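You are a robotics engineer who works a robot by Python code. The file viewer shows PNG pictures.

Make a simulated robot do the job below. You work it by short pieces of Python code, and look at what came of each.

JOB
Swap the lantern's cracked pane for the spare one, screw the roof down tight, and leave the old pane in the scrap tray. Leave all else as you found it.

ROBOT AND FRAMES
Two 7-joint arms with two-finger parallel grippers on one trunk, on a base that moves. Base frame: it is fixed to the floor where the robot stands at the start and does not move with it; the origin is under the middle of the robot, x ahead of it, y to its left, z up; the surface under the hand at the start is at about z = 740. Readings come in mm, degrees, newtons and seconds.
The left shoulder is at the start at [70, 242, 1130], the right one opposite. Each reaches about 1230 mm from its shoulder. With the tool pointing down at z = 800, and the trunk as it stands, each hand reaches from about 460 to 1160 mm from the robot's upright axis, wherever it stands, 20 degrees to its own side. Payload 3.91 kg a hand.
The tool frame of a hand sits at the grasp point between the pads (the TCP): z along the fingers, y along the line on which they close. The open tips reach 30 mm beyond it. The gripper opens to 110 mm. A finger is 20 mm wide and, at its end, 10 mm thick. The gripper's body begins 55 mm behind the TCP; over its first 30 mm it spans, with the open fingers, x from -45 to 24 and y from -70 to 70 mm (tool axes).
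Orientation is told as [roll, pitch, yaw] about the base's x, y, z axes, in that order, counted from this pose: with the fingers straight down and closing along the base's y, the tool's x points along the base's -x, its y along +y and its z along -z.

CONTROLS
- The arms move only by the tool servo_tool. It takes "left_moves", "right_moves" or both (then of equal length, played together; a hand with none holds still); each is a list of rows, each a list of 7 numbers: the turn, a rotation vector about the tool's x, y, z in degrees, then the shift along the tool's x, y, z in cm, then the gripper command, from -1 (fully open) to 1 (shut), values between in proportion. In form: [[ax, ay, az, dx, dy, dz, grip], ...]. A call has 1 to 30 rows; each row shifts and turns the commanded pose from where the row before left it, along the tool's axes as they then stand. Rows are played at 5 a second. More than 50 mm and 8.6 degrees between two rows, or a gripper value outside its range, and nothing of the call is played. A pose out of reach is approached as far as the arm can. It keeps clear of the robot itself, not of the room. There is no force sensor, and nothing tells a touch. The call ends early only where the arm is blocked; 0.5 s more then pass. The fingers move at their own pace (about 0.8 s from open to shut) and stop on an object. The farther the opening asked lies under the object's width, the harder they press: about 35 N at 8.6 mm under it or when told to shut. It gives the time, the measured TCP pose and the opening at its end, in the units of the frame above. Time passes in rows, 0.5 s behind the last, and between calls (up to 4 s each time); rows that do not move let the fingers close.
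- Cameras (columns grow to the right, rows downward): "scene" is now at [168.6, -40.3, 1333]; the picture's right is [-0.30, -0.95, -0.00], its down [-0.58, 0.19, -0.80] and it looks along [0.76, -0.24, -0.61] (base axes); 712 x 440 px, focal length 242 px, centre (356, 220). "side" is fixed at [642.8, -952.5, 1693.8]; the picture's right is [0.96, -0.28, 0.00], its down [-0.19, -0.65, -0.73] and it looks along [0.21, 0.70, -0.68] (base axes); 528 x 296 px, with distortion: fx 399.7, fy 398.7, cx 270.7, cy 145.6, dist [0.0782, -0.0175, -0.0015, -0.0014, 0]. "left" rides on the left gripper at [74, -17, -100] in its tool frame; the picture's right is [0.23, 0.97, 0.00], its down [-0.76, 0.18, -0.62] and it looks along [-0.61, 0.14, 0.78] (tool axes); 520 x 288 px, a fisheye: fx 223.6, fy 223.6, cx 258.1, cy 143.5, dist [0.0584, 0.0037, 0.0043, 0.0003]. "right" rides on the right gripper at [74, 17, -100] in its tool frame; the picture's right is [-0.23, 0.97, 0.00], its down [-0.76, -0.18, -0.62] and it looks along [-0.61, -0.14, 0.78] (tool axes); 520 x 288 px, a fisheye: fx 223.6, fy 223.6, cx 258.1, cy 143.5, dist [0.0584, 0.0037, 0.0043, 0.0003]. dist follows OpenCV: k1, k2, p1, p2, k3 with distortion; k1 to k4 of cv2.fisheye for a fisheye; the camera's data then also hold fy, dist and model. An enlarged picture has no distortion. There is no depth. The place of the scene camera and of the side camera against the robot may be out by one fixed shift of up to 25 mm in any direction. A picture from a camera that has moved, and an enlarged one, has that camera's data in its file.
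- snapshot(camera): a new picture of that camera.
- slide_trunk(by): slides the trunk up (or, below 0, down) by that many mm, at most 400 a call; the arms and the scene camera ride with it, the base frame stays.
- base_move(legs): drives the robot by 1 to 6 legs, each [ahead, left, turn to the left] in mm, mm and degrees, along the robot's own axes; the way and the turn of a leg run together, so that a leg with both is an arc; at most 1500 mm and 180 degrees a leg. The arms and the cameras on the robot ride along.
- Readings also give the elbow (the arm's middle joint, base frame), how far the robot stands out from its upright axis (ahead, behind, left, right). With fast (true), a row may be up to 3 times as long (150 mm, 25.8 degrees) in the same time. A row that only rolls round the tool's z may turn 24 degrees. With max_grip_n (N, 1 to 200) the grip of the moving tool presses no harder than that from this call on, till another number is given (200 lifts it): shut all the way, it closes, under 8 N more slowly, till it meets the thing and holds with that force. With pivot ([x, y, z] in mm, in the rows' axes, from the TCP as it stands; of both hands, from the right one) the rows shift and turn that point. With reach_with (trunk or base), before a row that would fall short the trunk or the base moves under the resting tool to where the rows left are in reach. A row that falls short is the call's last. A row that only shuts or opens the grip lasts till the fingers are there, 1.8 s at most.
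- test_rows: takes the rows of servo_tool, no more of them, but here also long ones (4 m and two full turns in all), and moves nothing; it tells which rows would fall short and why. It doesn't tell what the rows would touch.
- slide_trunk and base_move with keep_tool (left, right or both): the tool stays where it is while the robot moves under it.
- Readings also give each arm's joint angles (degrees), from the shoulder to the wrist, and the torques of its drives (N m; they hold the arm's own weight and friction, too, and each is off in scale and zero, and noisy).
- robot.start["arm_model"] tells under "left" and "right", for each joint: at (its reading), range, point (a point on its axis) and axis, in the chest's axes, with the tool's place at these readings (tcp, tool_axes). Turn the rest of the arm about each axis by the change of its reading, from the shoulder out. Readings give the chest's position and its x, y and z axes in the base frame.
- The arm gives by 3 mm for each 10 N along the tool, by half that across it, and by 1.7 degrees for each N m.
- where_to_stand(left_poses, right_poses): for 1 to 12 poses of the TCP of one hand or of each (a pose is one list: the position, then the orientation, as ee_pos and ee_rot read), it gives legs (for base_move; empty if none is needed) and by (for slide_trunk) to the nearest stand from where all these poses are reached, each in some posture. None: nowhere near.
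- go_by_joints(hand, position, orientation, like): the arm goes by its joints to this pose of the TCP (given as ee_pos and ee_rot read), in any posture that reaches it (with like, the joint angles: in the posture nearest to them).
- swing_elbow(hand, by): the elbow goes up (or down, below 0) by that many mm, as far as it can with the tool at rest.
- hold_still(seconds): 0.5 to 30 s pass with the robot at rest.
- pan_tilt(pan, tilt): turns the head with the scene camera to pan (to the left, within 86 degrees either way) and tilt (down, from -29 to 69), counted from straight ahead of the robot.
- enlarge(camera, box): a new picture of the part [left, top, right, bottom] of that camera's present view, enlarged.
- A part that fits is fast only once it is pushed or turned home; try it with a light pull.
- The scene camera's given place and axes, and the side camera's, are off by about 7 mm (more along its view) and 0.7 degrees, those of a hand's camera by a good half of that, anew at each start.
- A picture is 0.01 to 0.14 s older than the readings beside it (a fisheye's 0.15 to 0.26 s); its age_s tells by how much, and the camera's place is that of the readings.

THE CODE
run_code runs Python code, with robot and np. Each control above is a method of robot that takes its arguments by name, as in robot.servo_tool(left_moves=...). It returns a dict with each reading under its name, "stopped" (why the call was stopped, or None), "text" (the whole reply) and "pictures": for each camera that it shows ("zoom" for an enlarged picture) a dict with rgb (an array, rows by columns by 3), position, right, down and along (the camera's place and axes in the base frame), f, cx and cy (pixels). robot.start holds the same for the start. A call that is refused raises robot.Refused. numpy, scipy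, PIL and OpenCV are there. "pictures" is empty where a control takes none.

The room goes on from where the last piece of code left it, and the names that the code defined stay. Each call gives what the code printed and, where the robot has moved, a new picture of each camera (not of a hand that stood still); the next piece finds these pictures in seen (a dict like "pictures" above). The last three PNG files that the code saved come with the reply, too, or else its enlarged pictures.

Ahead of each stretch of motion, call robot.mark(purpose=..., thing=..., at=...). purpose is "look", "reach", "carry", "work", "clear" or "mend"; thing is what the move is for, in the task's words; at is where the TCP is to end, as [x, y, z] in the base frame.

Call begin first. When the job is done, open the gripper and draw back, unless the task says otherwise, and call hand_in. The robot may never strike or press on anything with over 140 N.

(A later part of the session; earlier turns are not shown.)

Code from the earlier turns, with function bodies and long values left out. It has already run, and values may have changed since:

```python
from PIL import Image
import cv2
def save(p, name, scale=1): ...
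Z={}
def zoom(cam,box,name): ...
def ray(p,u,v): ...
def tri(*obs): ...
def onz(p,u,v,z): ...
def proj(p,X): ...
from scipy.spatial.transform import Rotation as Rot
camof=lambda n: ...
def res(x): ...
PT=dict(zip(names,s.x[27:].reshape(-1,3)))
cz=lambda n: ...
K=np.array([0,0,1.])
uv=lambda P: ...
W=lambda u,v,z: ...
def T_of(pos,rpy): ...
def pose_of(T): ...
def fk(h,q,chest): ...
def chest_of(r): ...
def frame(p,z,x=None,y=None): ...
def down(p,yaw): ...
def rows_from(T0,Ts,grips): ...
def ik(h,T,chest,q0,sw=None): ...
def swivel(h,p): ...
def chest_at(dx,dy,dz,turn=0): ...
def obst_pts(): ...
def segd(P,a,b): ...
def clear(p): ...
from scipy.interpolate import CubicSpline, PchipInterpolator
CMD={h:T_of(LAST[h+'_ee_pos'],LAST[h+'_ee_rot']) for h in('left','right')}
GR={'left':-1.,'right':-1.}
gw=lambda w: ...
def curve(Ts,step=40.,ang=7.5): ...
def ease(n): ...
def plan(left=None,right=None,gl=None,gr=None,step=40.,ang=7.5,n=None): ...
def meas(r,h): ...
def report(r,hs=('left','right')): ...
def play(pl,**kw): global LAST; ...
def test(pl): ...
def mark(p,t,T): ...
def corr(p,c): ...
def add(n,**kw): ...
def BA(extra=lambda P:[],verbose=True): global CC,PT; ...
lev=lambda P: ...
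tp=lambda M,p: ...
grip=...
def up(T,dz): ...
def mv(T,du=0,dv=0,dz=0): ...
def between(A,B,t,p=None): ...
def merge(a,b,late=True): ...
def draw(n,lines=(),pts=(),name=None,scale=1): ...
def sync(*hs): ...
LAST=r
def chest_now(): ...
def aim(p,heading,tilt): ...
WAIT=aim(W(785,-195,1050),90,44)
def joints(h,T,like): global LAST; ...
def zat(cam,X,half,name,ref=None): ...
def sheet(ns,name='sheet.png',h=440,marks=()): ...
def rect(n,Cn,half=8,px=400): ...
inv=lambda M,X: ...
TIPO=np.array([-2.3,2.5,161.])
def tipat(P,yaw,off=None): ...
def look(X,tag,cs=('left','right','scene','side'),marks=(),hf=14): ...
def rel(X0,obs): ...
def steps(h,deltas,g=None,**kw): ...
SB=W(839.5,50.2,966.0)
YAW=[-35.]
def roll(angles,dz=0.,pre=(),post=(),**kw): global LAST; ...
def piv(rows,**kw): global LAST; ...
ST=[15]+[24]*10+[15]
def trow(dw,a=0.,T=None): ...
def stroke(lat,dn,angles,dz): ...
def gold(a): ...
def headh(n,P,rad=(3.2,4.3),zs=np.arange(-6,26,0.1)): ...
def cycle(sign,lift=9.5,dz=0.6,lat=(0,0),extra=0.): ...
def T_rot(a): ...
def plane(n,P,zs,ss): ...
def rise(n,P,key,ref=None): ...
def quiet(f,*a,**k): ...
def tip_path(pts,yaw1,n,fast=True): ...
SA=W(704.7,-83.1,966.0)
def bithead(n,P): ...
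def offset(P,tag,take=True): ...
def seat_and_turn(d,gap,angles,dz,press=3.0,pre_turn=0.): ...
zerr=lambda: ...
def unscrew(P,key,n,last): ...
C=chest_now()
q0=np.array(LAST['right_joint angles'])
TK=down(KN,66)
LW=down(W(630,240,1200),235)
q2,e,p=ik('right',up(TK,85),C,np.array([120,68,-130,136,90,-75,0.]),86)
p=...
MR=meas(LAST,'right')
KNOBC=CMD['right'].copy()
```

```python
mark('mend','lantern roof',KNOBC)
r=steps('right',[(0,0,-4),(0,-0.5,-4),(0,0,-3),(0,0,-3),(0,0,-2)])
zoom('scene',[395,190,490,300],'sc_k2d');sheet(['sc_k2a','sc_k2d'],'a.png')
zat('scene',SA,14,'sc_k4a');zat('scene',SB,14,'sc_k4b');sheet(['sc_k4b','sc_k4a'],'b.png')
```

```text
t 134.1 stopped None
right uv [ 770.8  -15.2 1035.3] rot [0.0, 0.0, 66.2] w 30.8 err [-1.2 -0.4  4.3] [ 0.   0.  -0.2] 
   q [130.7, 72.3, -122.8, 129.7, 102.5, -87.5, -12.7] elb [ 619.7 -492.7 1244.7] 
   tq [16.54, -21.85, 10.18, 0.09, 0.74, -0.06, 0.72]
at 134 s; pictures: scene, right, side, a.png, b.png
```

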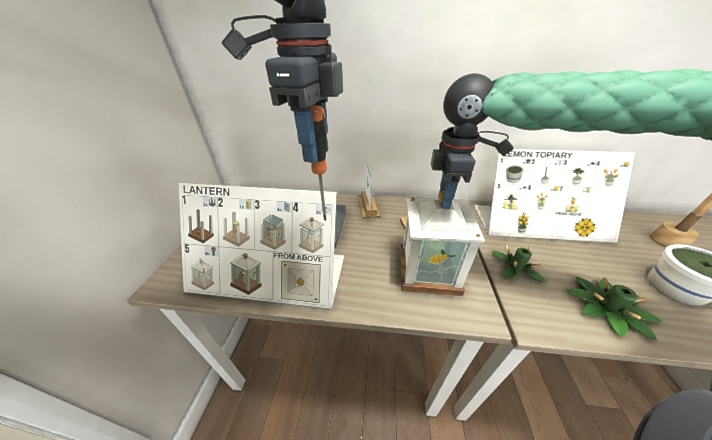

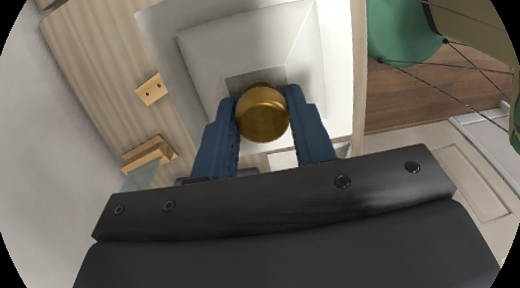

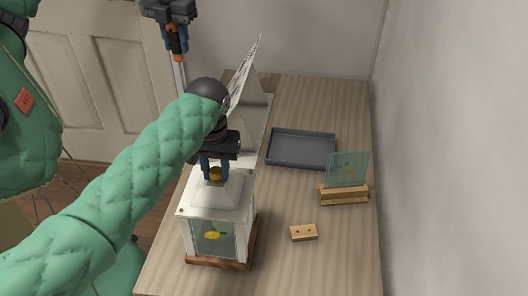

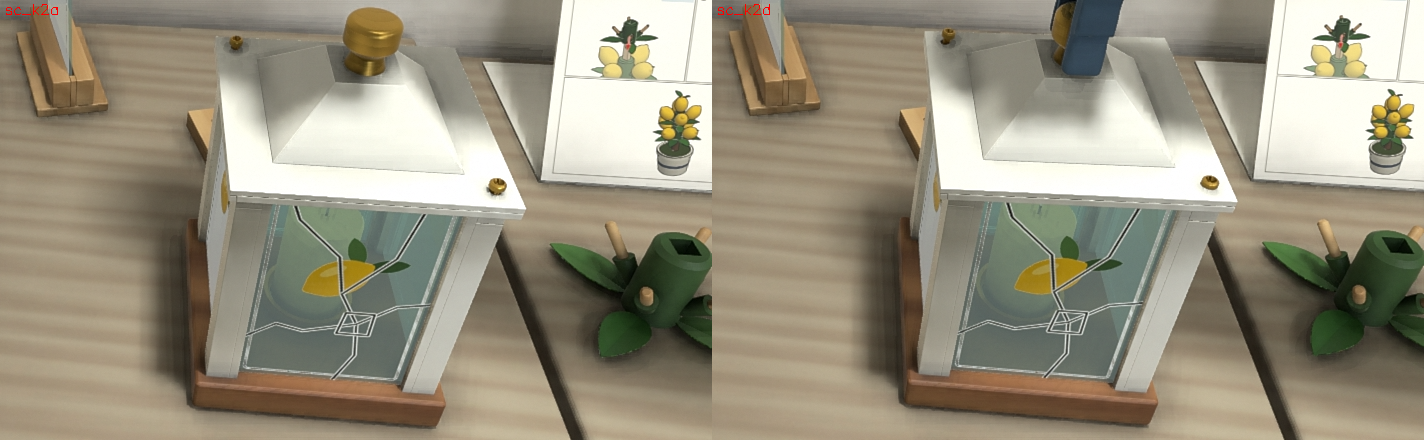

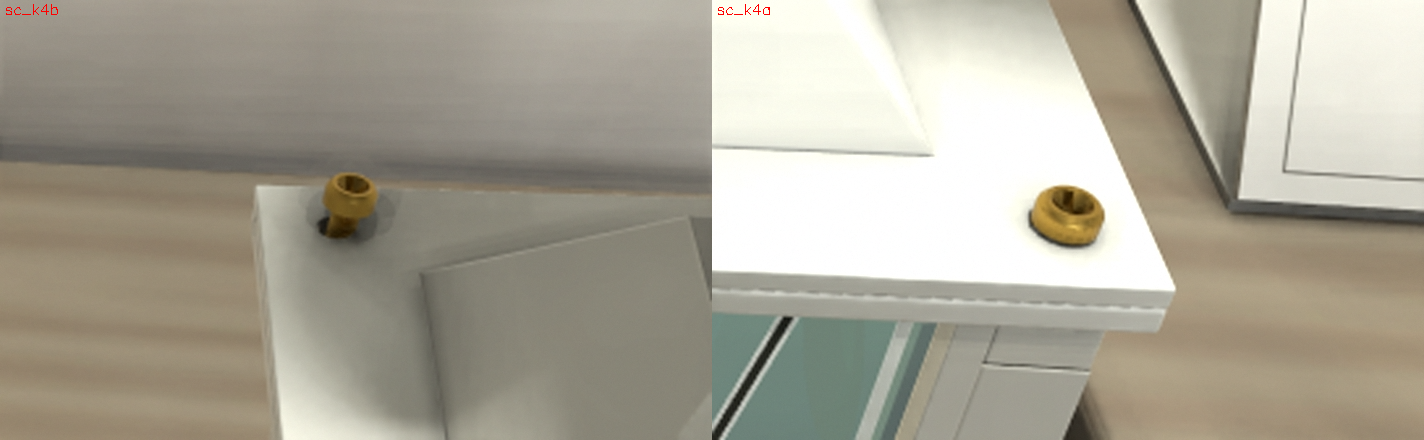

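```python
zoom('side',[170,160,265,230],'sd_roof2')
Image.fromarray(np.vstack([cv2.resize(Z[n]['rgb'],None,fx=2,fy=2,interpolation=cv2.INTER_CUBIC) for n in('sd_roof','sd_roof2')])).save('a.png')
zat('side',SB,18,'sd_k4b');zat('left',SB,18,'L_k4b');sheet(['sd_k4b','L_k4b'],'b.png')
zoom('side',[160,200,280,290],'sd_base2');save(Z['sd_base2'],'c.png',2)
```

```text
at 134 s; pictures: a.png, b.png, c.png
```

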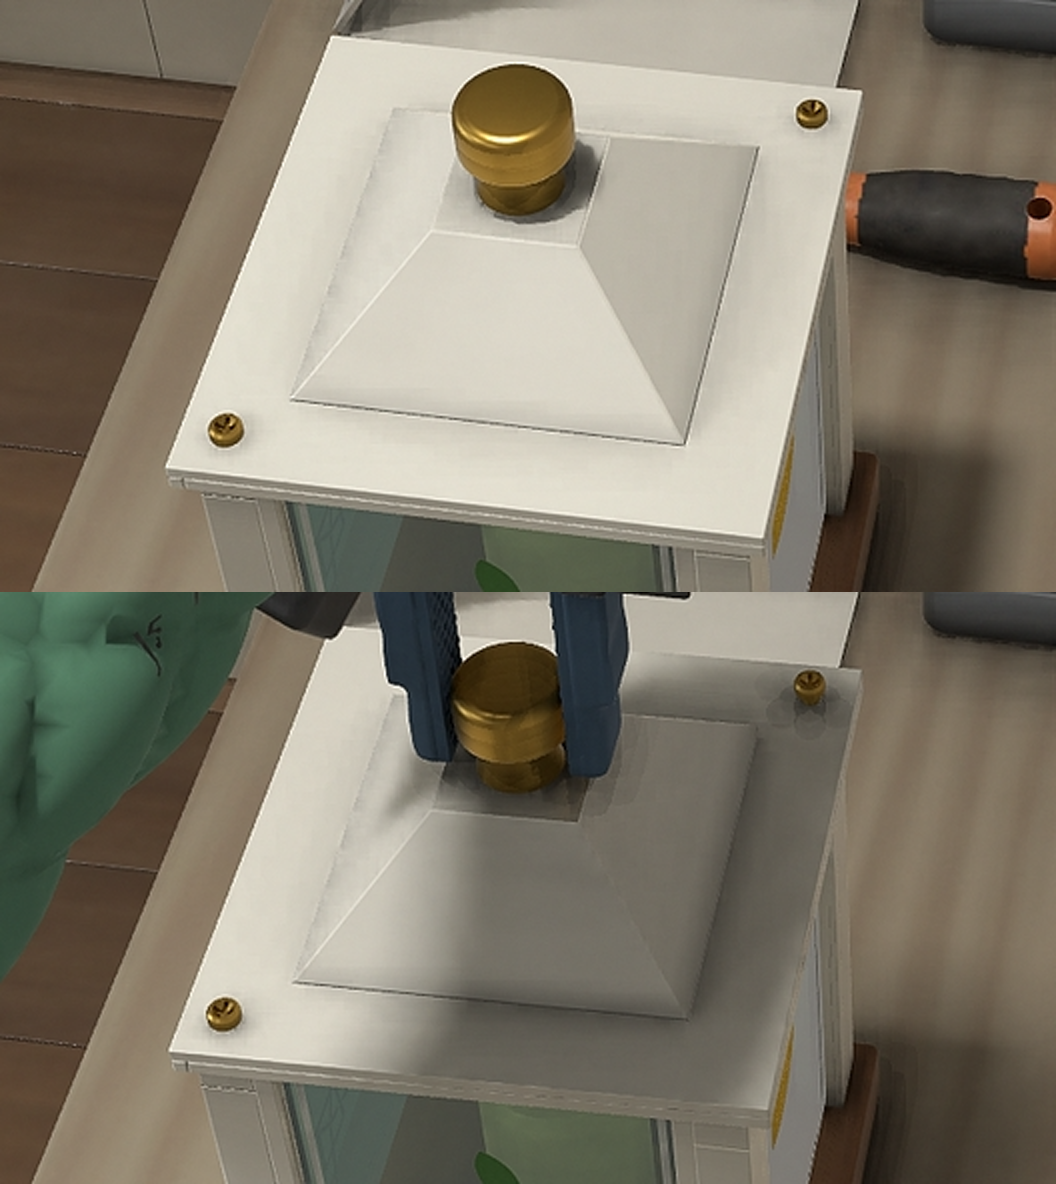

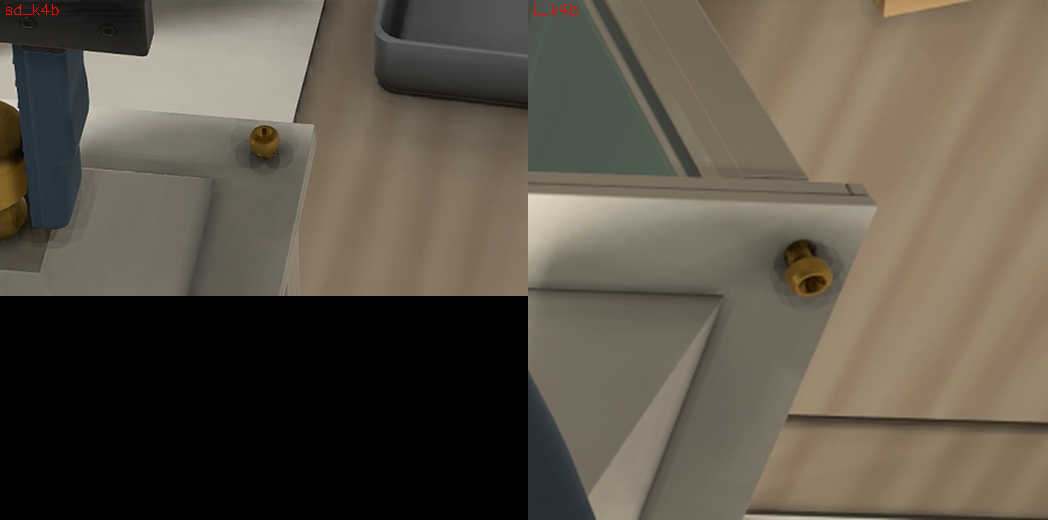

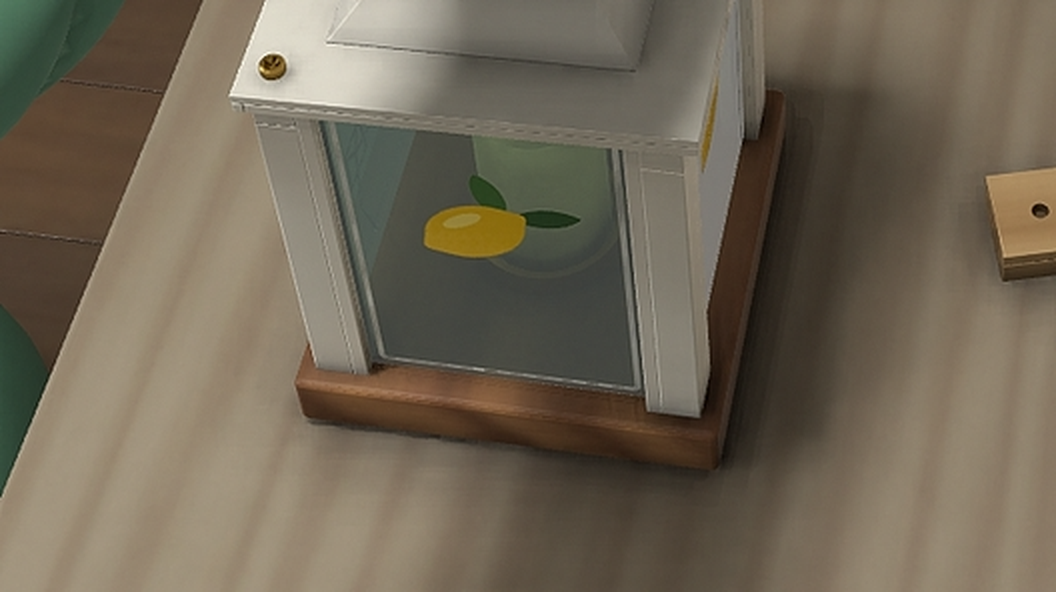

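```python
D={}
for k,a,b in [('cFR',(4,-9),(-1,-4.5)),('cBR',(3,-21),(-3,-7.5)),('cBL',(-1,-14),(-4,-4.5)),('cFL',(-3,0),(0,-2.5))]:
    print(k,end=' ');D[k]=rel(PT[k],[('sd_roof',(0,0),np.array(a)/2),('sc_k2a',(0,0),b)])
cen=np.mean([PT[k] for k in D],0)
A=np.vstack([np.c_[np.eye(3),-np.array([[0,-(r_:=PT[k]-cen)[2],r_[1]],[r_[2],0,-r_[0]],[-r_[1],r_[0],0]])] for k in D])
x=np.linalg.lstsq(A,np.concatenate([D[k] for k in D]),rcond=None)[0];print(uv(x[:3]),uv(np.degrees(x[3:])))
```

```text
cFR rel uv [1.  1.1 2.5] res [-0.2  0.2 -0.2 -0.2]
cBR rel uv [0.6 3.  5.3] res [ 0.2 -0.2  0.3  0.3]
cBL rel uv [-0.5  2.8  3.4] res [ 0.3 -0.5  0.5  0.6]
cFL rel uv [-0.1 -0.3  1.3] res [ 0.9 -1.1  0.9  1. ]
[0.2 1.6 3.1] [-0.6 -0.9  0.6]
at 134 s; pictures: none, as the robot has not moved
```

```python
def yawed(T,a): T=T.copy();T[:3,:3]=Rot.from_euler('z',a,degrees=True).as_matrix()@T[:3,:3];return T
def seq(h,Ts,g=None,**kw):
    g=GR[h] if g is None else g;gs=g if np.ndim(g) else [g]*len(Ts)
    return play({h:(rows_from(CMD[h],Ts,gs),Ts,gs[-1])},**kw)
T=CMD['right']
r=seq('right',[mv(T,0,0,2.5),yawed(mv(T,0.3,-1.2,3),-0.6),yawed(mv(T,0.5,-2.2,2),-1.1),yawed(mv(T,0.5,-2.2,0),-1.1)])
zoom('side',[170,160,265,230],'sd_roof3')
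Image.fromarray(np.vstack([cv2.resize(Z[n]['rgb'],None,fx=2,fy=2,interpolation=cv2.INTER_CUBIC) for n in('sd_roof','sd_roof3')])).save('a.png')
zat('scene',SA,14,'sc_k5a');zat('scene',SB,14,'sc_k5b');sheet(['sc_k5b','sc_k5a'],'b.png')
```

```text
t 135.2 stopped None
right uv [ 773.7  -16.8 1033.6] rot [0.6, 0.0, 65.1] w 30.9 err [1.2 0.2 2.6] [-0.6  0.  -0.2] 
   q [130.4, 72.6, -122.8, 129.4, 102.7, -87.7, -12.1] elb [ 618.5 -495.  1240.6] 
   tq [20.39, -23.36, 13.57, -1.23, 0.23, 0.08, 0.56]
at 135 s; pictures: scene, right, side, a.png, b.png
```

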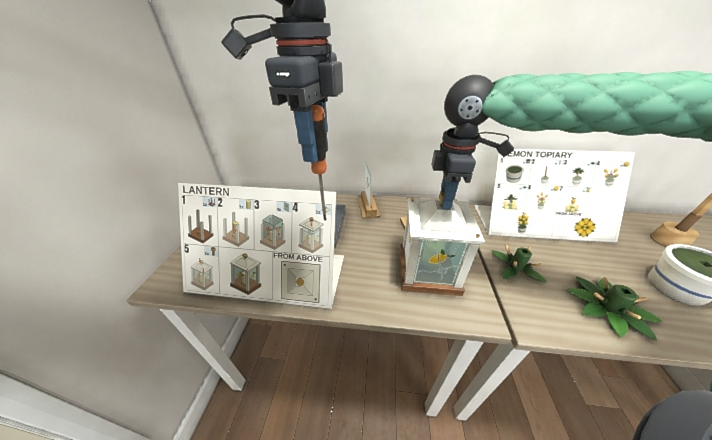

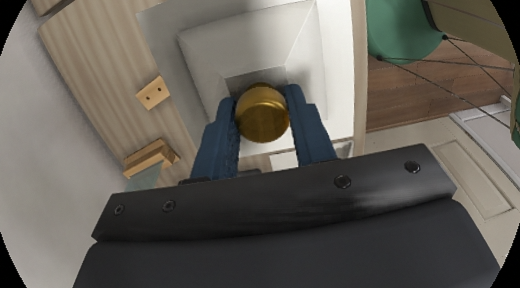

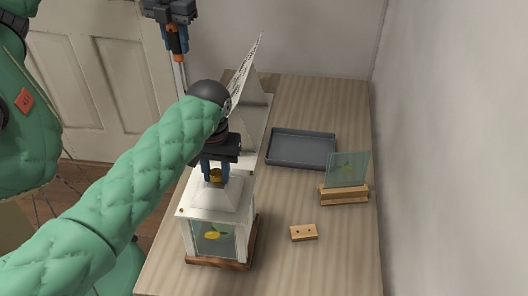

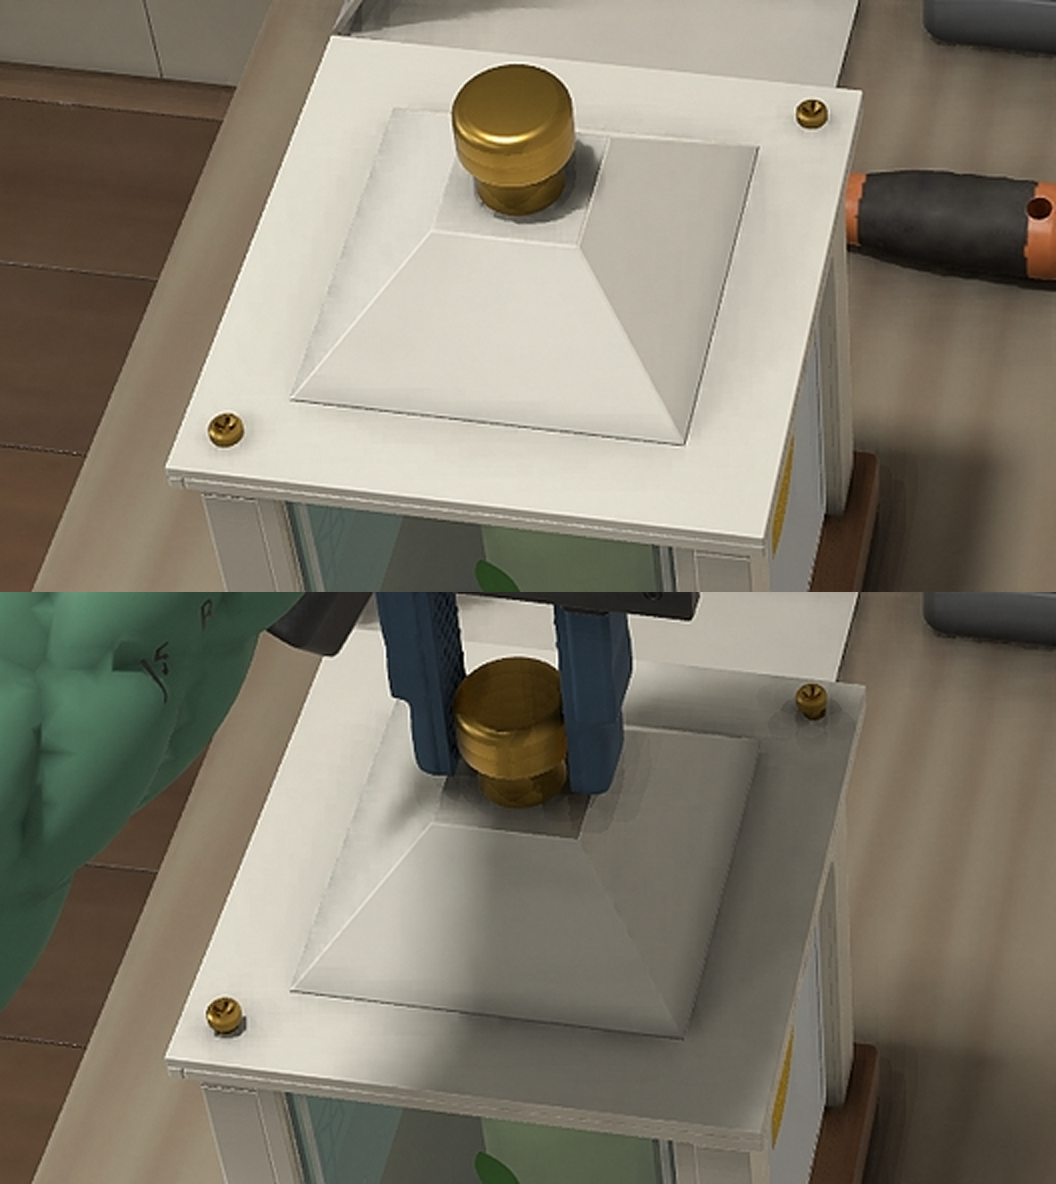

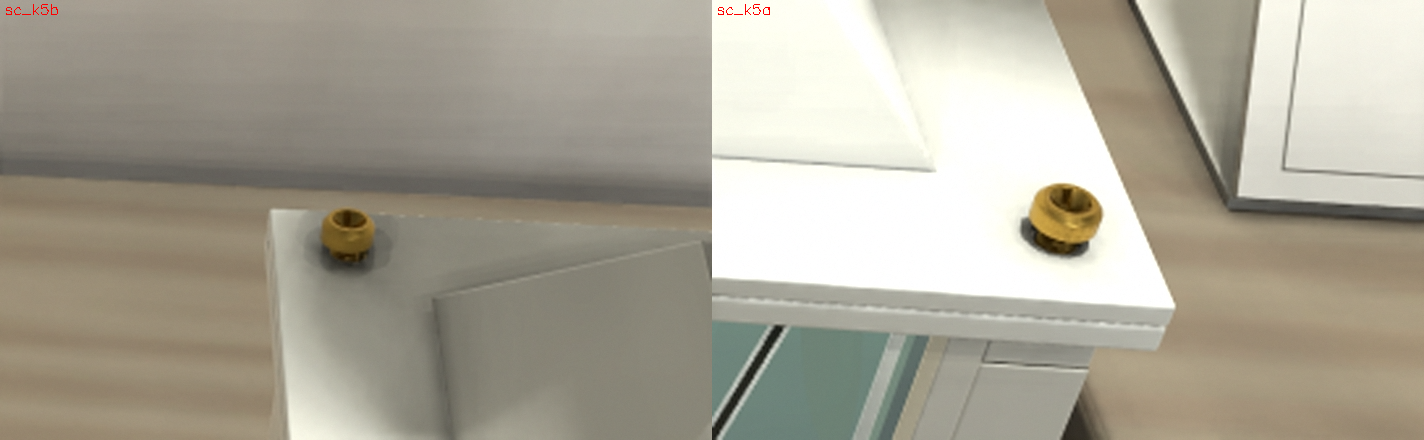

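```python
mark('mend','front screw',tipat(SA+K*9,-35))
r=grip('right',gw(64))
def tip_plan(pts,yaw1,n):
    T0=CMD['left'];P=np.array([tp(T0,TIPO)]+[np.array(p,float) for p in pts]);s=np.r_[0,np.cumsum(np.linalg.norm(np.diff(P,axis=0),axis=1))]
    f=PchipInterpolator(s/s[-1],P);y0=YAW[0];Ts=[tipat(f(t),y0+(yaw1-y0)*t) for t in ease(n)]
    return {'left':(rows_from(T0,Ts,[GR['left']]*n),Ts,GR['left'])}
def pad(p,before,total):
    (h,v),=p.items();k=total-before-len(v[0])
    return {h:([[0,0,0,0,0,0,GR[h]]]*before+v[0]+[[0,0,0,0,0,0,v[2]]]*k,[CMD[h]]*before+v[1]+[v[1][-1]]*k,v[2])}
pr=plan(right=[between(CMD['right'],WAIT,.05,W(773,-22,1075)),between(CMD['right'],WAIT,.45,W(778,-95,1085)),WAIT])
plf=tip_plan([W(670,60,1030),W(698,-60,1000),SA+K*7+W(-1.5,1,0)],-35,15)
n=len(pr['right'][0]);print(n)
pl={**pad(pr,0,20),**pad(plf,5,20)}
t=robot.test_rows(left_moves=pl['left'][0],right_moves=pl['right'][0])['text'];print(t)
if 'every row' in t:
    r=play(pl,fast=True);YAW[0]=-35.
    d,gap,v_=offset(SA+K*2,'A7a');h=rise('R_A7a',SA,'A');print(h);Image.fromarray(v_).save('a.png')
    zat('left',SA+K*2,12,'L_A7');save(Z['L_A7'],'b.png')
```

```text
t 135.7 stopped None
right uv [ 772.8  -17.  1031.4] rot [0.2, -0.1, 64.8] w 63.9 err [ 0.3 -0.   0.4] [-0.2 -0.1  0.1] 
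   q [130.3, 72.6, -122.8, 129.6, 102.3, -87.4, -11.5] elb [ 618.5 -495.  1240.6] 
   tq [22.97, -22.03, 16.01, -1.59, 0.32, -0.13, 0.7]
9
every row is in reach
t 140.3 stopped None
right uv [ 786.5 -196.9 1050.6] rot [-0.3, -46.0, 66.1] w 63.9 err [ 1.5 -1.9  0.6] [ 0.2 -0.  -0.1] 
   q [137.1, 109.2, -119.5, 123.4, 119.5, -78.4, -46.1] elb [ 399.6 -608.5 1014.7] 
   tq [4.99, -31.3, 16.2, 4.1, 0.84, 0.3, 0.71]
left uv [ 704.1  -85.2 1139. ] rot [0.0, -0.1, -34.5] w 31.7 err [ 3.7 -1.1  5. ] [-0.  -0.1 -0.5] 
   q [105.2, -12.8, -80.4, 91.5, -75.5, 95.3, -108.2] elb [ 592.4  406.  1282.9] 
   tq [41.2, 2.4, 20.62, -10.02, -0.01, 0.48, 0.73]
A7a off uv [ 0.9 -0.3] gap R 26.5 sc 25.7 widths [8.6 5.7 8.7 5.5]
2.7
at 140 s; pictures: scene, right, left, side, a.png, b.png
```

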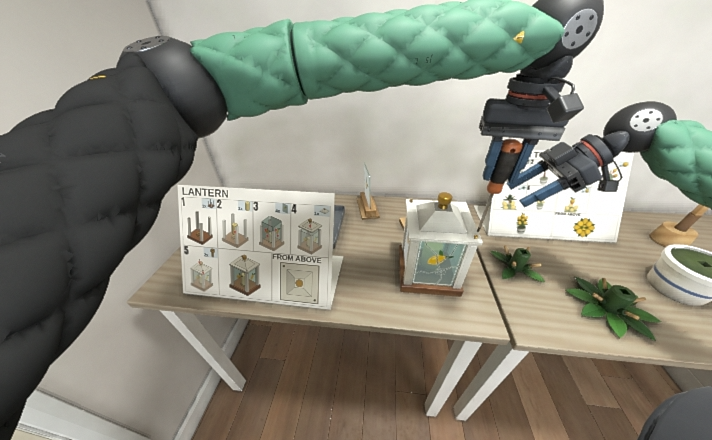

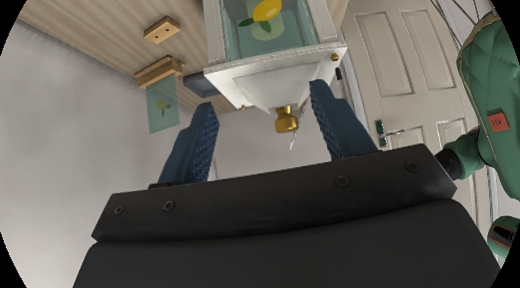

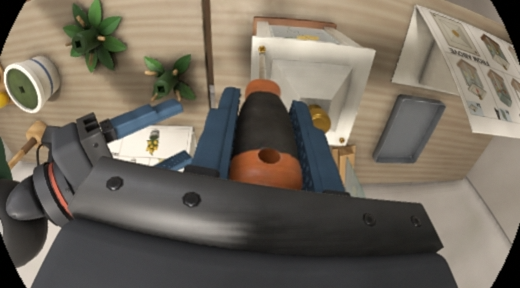

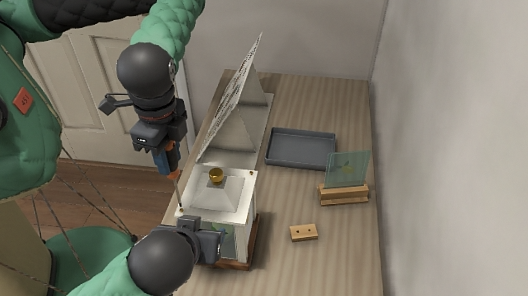

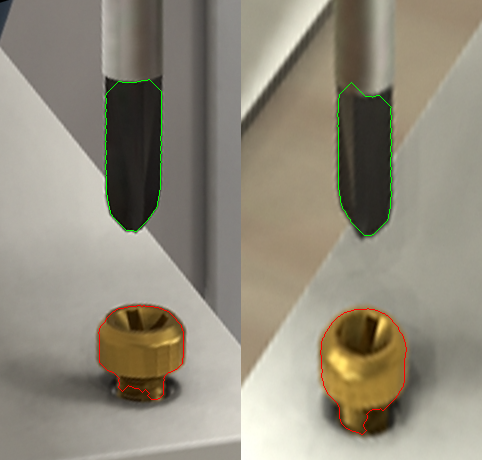

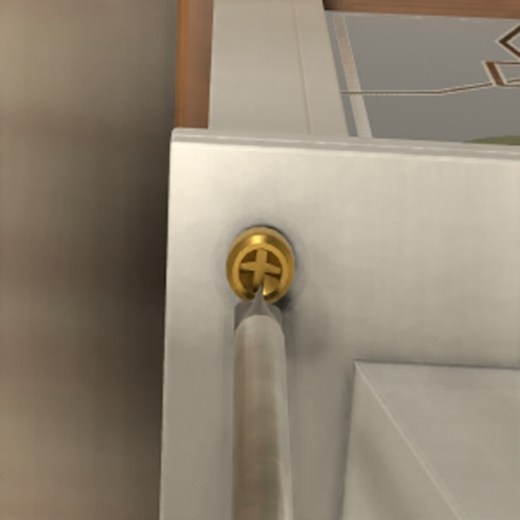

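```python
r=seat_and_turn(d,gap,[10,16]+[24]*10+[12],0.2,press=3.0,pre_turn=-8)
d,gap,v1=offset(SA+K*2,'A7b');print(rise('R_A7b',SA,'A'))
r=roll([-a for a in ST],pre=[4.5,4.5])
d,gap,v2=offset(SA+K*2,'A8a');print(rise('R_A8a',SA,'A'))
Image.fromarray(np.hstack([v1,v2])).save('a.png')
zat('left',SA+K*2,12,'L_A8');save(Z['L_A8'],'b.png')
```

```text
t 144.2 stopped None
left uv [ 702.   -80.4 1126.7] rot [0.4, -0.9, -124.7] w 31.7 err [ 1.7 -1.4  6.9] [-0.4 -0.9 -0.3] 
   q [137.9, -14.8, -108.6, 92.7, -39.5, 63.4, 142.6] elb [ 462.   332.6 1512.6] 
   tq [29.14, 13.86, 9.2, -14.14, -0.21, 1.63, 0.81]
tip [704.7 -85.8 965.8] cmd tip [702.3 -81.8 958.8] yaw 235.0
A7b off uv [-0.1  0.1] gap R 14.9 sc 14.6 widths [8.5 6.4 8.5 5.6]
2.3
t 147.4 stopped None
left uv [ 701.9  -84.2 1133.2] rot [-0.3, 0.1, -34.9] w 31.7 err [ 2.4 -0.4  4.4] [ 0.3  0.1 -0.1] 
   q [104.2, -12.8, -80.1, 91.9, -76.2, 95.5, -108.2] elb [ 594.5  410.5 1270.3] 
   tq [40.98, 2.38, 20.89, -9.76, -0.13, 0.66, 0.82]
tip [704.2 -82.9 972.2] cmd tip [702.3 -81.8 967.8] yaw -35.0
A8a off uv [-1.1 -0.1] gap R 19.9 sc 20.1 widths [8.7 5.8 8.6 5.5]
2.7
at 147 s; pictures: scene, left, side, a.png, b.png
```

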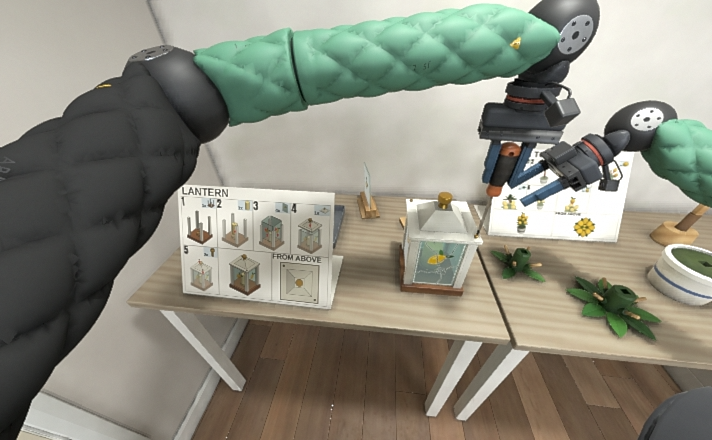

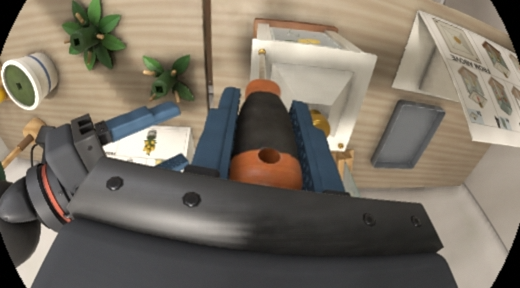

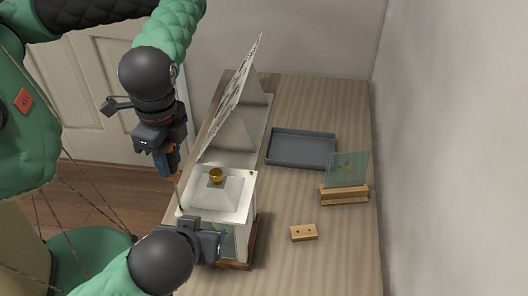

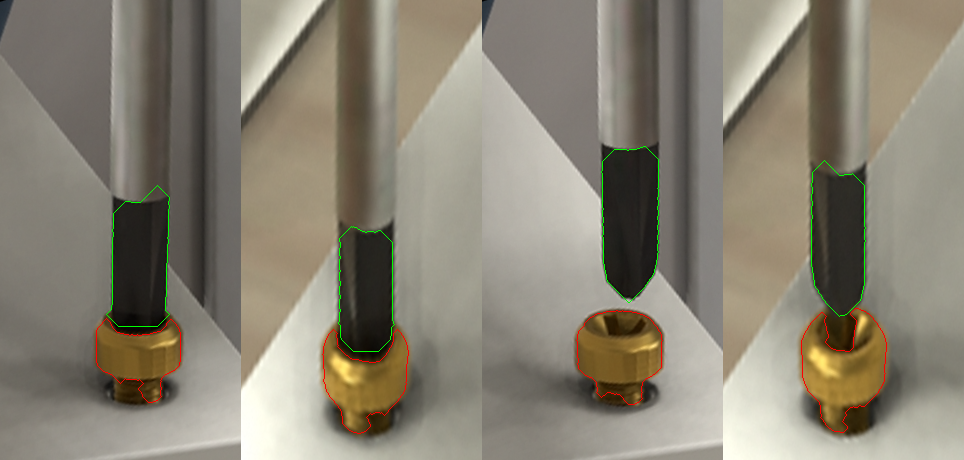

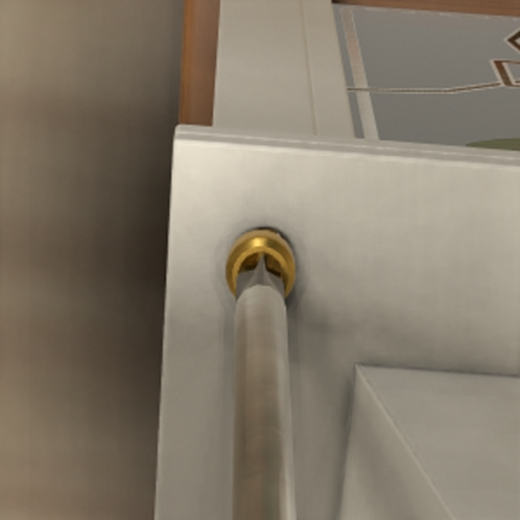

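```python
dn=gap-15.1+2.0
rows=[trow(W(0,0,-1)-d,-8)]+[[0,0,0,0,0,(dn-1)/20,1.]]*2
ang=[10,16]+[24]*10+[12];lift=[0]*7+[0.5,1,1.5,2,3,4]
rows+=[[0,0,-float(a),0,0,-l/10,1.] for a,l in zip(ang,lift)]
r=piv(rows)
d,gap,v1=offset(SA+K*2,'A8b');print(rise('R_A8b',SA,'A'))
Image.fromarray(v1).save('a.png')
zat('left',SA+K*2,12,'L_A8b');zat('right',SB+K*2,12,'R_B8');sheet(['L_A8b','R_B8'],'b.png')
```

```text
Traceback (most recent call last):
  File "code59", line 6, in <module>
    r=piv(rows)
  File "code34", line 11, in piv
    r=robot.servo_tool(left_moves=rows,pivot=[float(v) for v in TIPO],**kw);LAST=r
Refused: row 13 steps farther than a row can; nothing moved
at 147 s; pictures: scene, side
```

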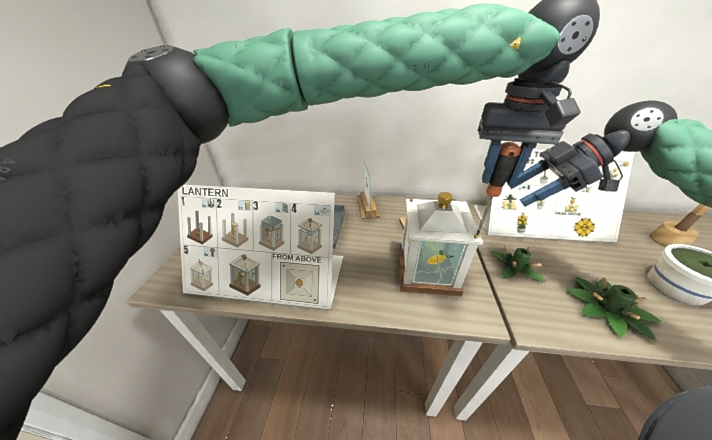

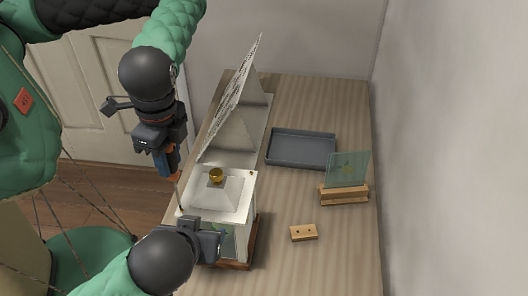

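```python
r=piv(rows,fast=True)
d,gap,v1=offset(SA+K*2,'A8b');print(rise('R_A8b',SA,'A'))
Image.fromarray(v1).save('a.png')
zat('left',SA+K*2,12,'L_A8b');zat('right',SB+K*2,12,'R_B8');sheet(['L_A8b','R_B8'],'b.png')
```

```text
t 151.7 stopped None
left uv [ 704.7  -82.  1136.2] rot [-0.2, 0.1, -124.9] w 31.7 err [ 3.3 -3.   2.2] [ 0.2  0.1 -0.1] 
   q [137.0, -14.6, -107.0, 91.6, -40.9, 66.5, 143.3] elb [ 467.7  336.3 1504.8] 
   tq [34.04, 16.27, 13.48, -19.14, -0.04, 0.8, 0.82]
tip [706.2 -84.3 975.2] cmd tip [703.4 -81.7 973. ] yaw 235.0
A8b off uv [0.1 1.3] gap R 25.1 sc 22.8 widths [8.6 5.7 8.6 5.5]
2.65
at 152 s; pictures: scene, left, side, a.png, b.png
```

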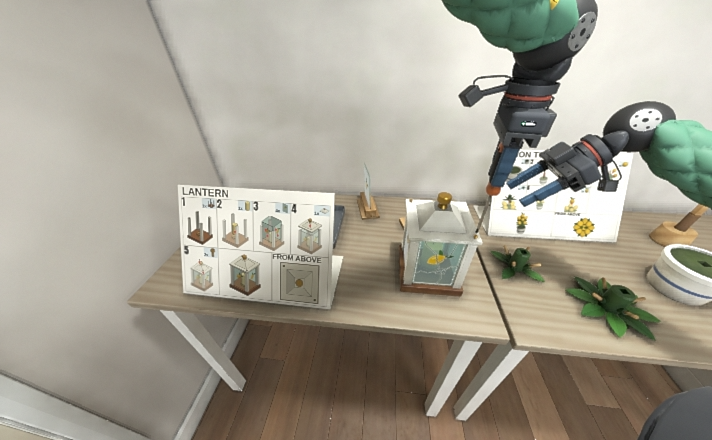

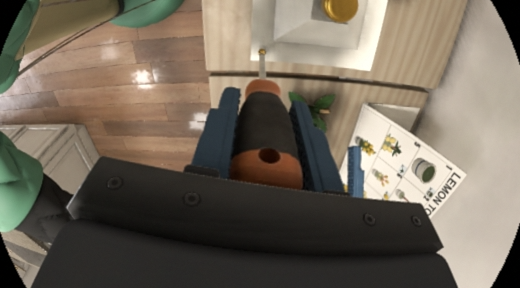

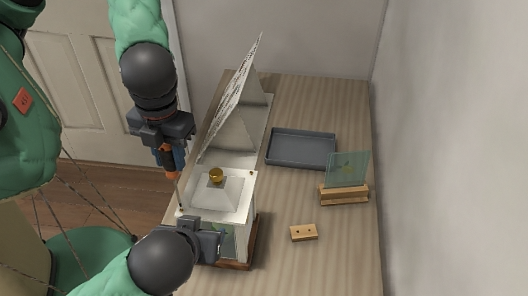

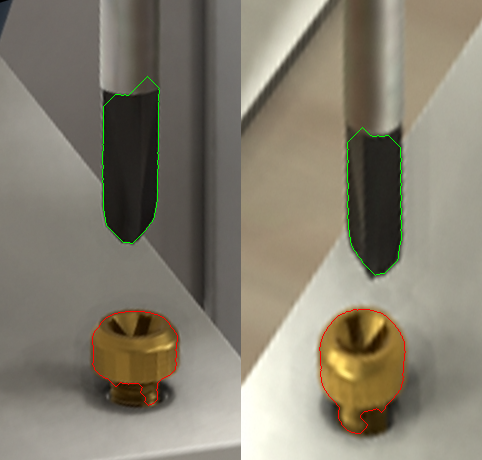

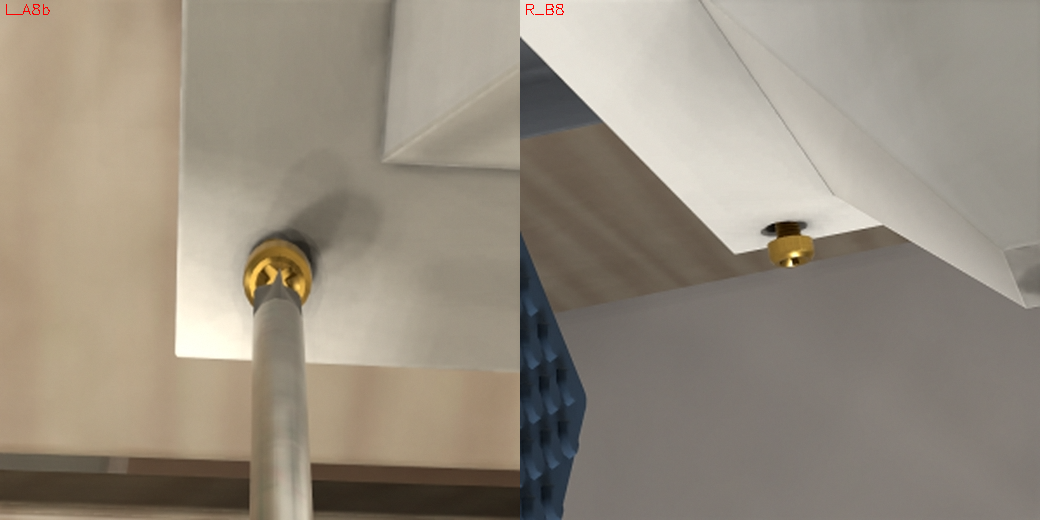

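```python
pll=plan(left=[up(CMD['left'],14),mv(CMD['left'],-25,60,50),LW])
pr=plan(right=[between(CMD['right'],TK,.55,W(778,-95,1088)),between(CMD['right'],TK,.97,W(772,-20,1080)),mv(TK,0,0,28)],gr=gw(60))
n=max(len(pll['left'][0]),5+len(pr['right'][0]))
pl={**pad(pll,0,n),**pad(pr,5,n)};t=test(pl);print(n,t)
if 'every row' in t:
    mark('reach','lantern roof',up(TK,28));r=play(pl)
    zoom('right',[170,0,350,170],'R_k2');MR=meas(LAST,'right')
    draw('R_k2',[(tp(MR,(0,0,0)),tp(MR,(0,0,MR[2,3]-1028)))],[tp(MR,(0,0,MR[2,3]-1028))]+[tp(MR,(x,y,30)) for x in(-10,10) for y in(-30,30)])
```

```text
14 every row is in reach
t 155.7 stopped None
left uv [ 633.2  238.5 1202.2] rot [-0.2, 0.1, -124.9] w 31.7 err [ 3.2 -1.5  2.2] [ 0.2  0.1 -0.1] 
   q [141.2, 19.0, -112.9, 115.6, -46.1, 70.7, 133.9] elb [ 323.   617.  1533.8] 
   tq [33.15, -4.22, 14.44, -17.84, -0.13, 0.61, 0.7]
right uv [ 771.   -17.4 1057.6] rot [0.0, 0.0, 66.0] w 59.9 err [-1.  -1.1 -1.4] [ 0. -0.  0.] 
   q [130.2, 72.8, -120.0, 129.4, 103.7, -89.7, -12.7] elb [ 618.4 -498.2 1246.3] 
   tq [23.07, -22.54, 17.1, -3.02, 0.28, -0.25, 0.72]
at 156 s; pictures: scene, right, left, side, R_k2.png
```

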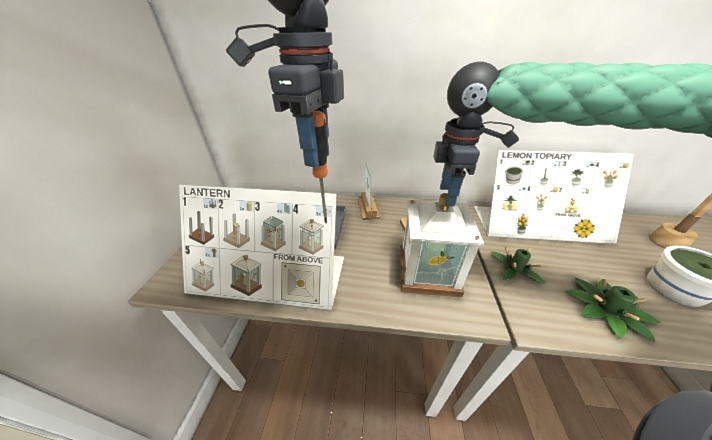

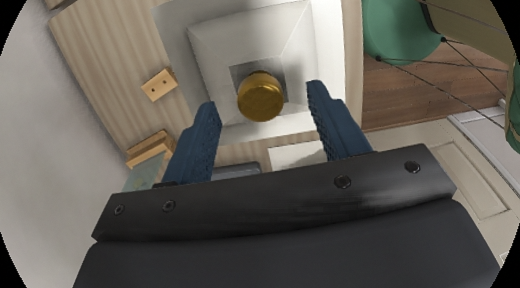

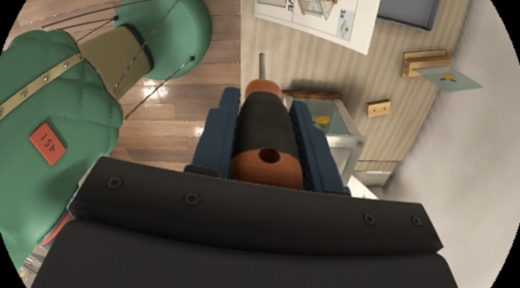

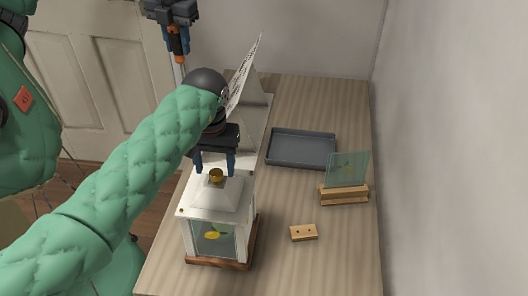

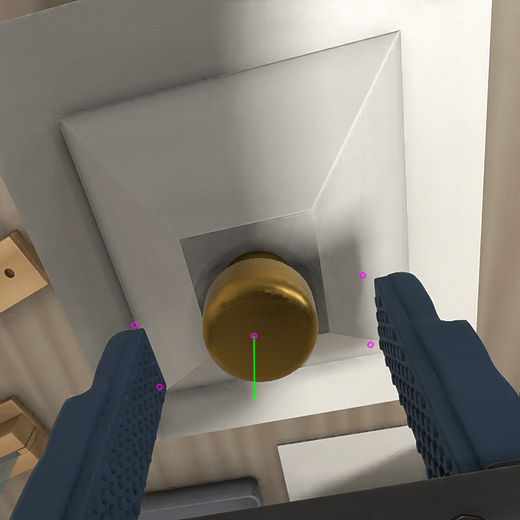

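```python
zoom('side',[170,160,265,230],'sd_roof4');zat('scene',SA,14,'sc_k6a');zat('scene',SB,14,'sc_k6b')
mark('reach','lantern roof',TK)
r=play(plan(right=[mv(CMD['right'],0,0,-28)],step=20,gr=gw(48)))
r=grip('right',1.)
KNOBM=meas(LAST,'right');KNOBC=CMD['right'].copy()
mark('carry','lantern roof',up(TK,8))
r=steps('right',[(0,0.7,3),(0,0.5,3),(0,0,3)])
zat('scene',SA,14,'sc_k7a');zat('scene',SB,14,'sc_k7b');sheet(['sc_k6b','sc_k6a'],'a.png');sheet(['sc_k7b','sc_k7a'],'b.png')
zoom('side',[170,160,265,230],'sd_roof5')
Image.fromarray(np.vstack([cv2.resize(Z[n]['rgb'],None,fx=2,fy=2,interpolation=cv2.INTER_CUBIC) for n in('sd_roof4','sd_roof5')])).save('c.png')
```

```text
t 156.9 stopped None
right uv [ 771.8  -16.5 1029.1] rot [0.1, 0.0, 66.0] w 47.6 err [-0.2 -0.2 -1.9] [-0.1 -0.   0. ] 
   q [129.5, 72.7, -122.6, 129.9, 101.7, -87.2, -12.5] elb [ 617.6 -493.1 1241.7] 
   tq [24.38, -22.09, 17.15, -1.58, 0.48, -0.12, 0.63]
t 157.9 stopped None
right uv [ 772.6  -16.5 1030.2] rot [0.2, 0.0, 66.2] w 30.8 err [ 0.6 -0.2 -0.8] [-0.2  0.  -0.2] 
   q [129.5, 72.7, -122.5, 129.8, 101.8, -87.2, -12.7] elb [ 617.6 -493.1 1241.7] 
   tq [23.3, -22.07, 14.73, -2.12, 0.22, -0.39, 0.78]
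t 159.0 stopped None
right uv [ 771.1  -16.4 1038.6] rot [0.3, -0.1, 66.2] w 30.8 err [-0.9 -1.3 -1.4] [-0.3 -0.1 -0.2] 
   q [129.9, 72.6, -121.8, 129.7, 102.6, -87.9, -12.6] elb [ 618.6 -494.5 1246.2] 
   tq [23.48, -23.18, 16.91, -1.62, 0.29, -0.27, 0.7]
at 159 s; pictures: scene, right, side, a.png, b.png, c.png
```

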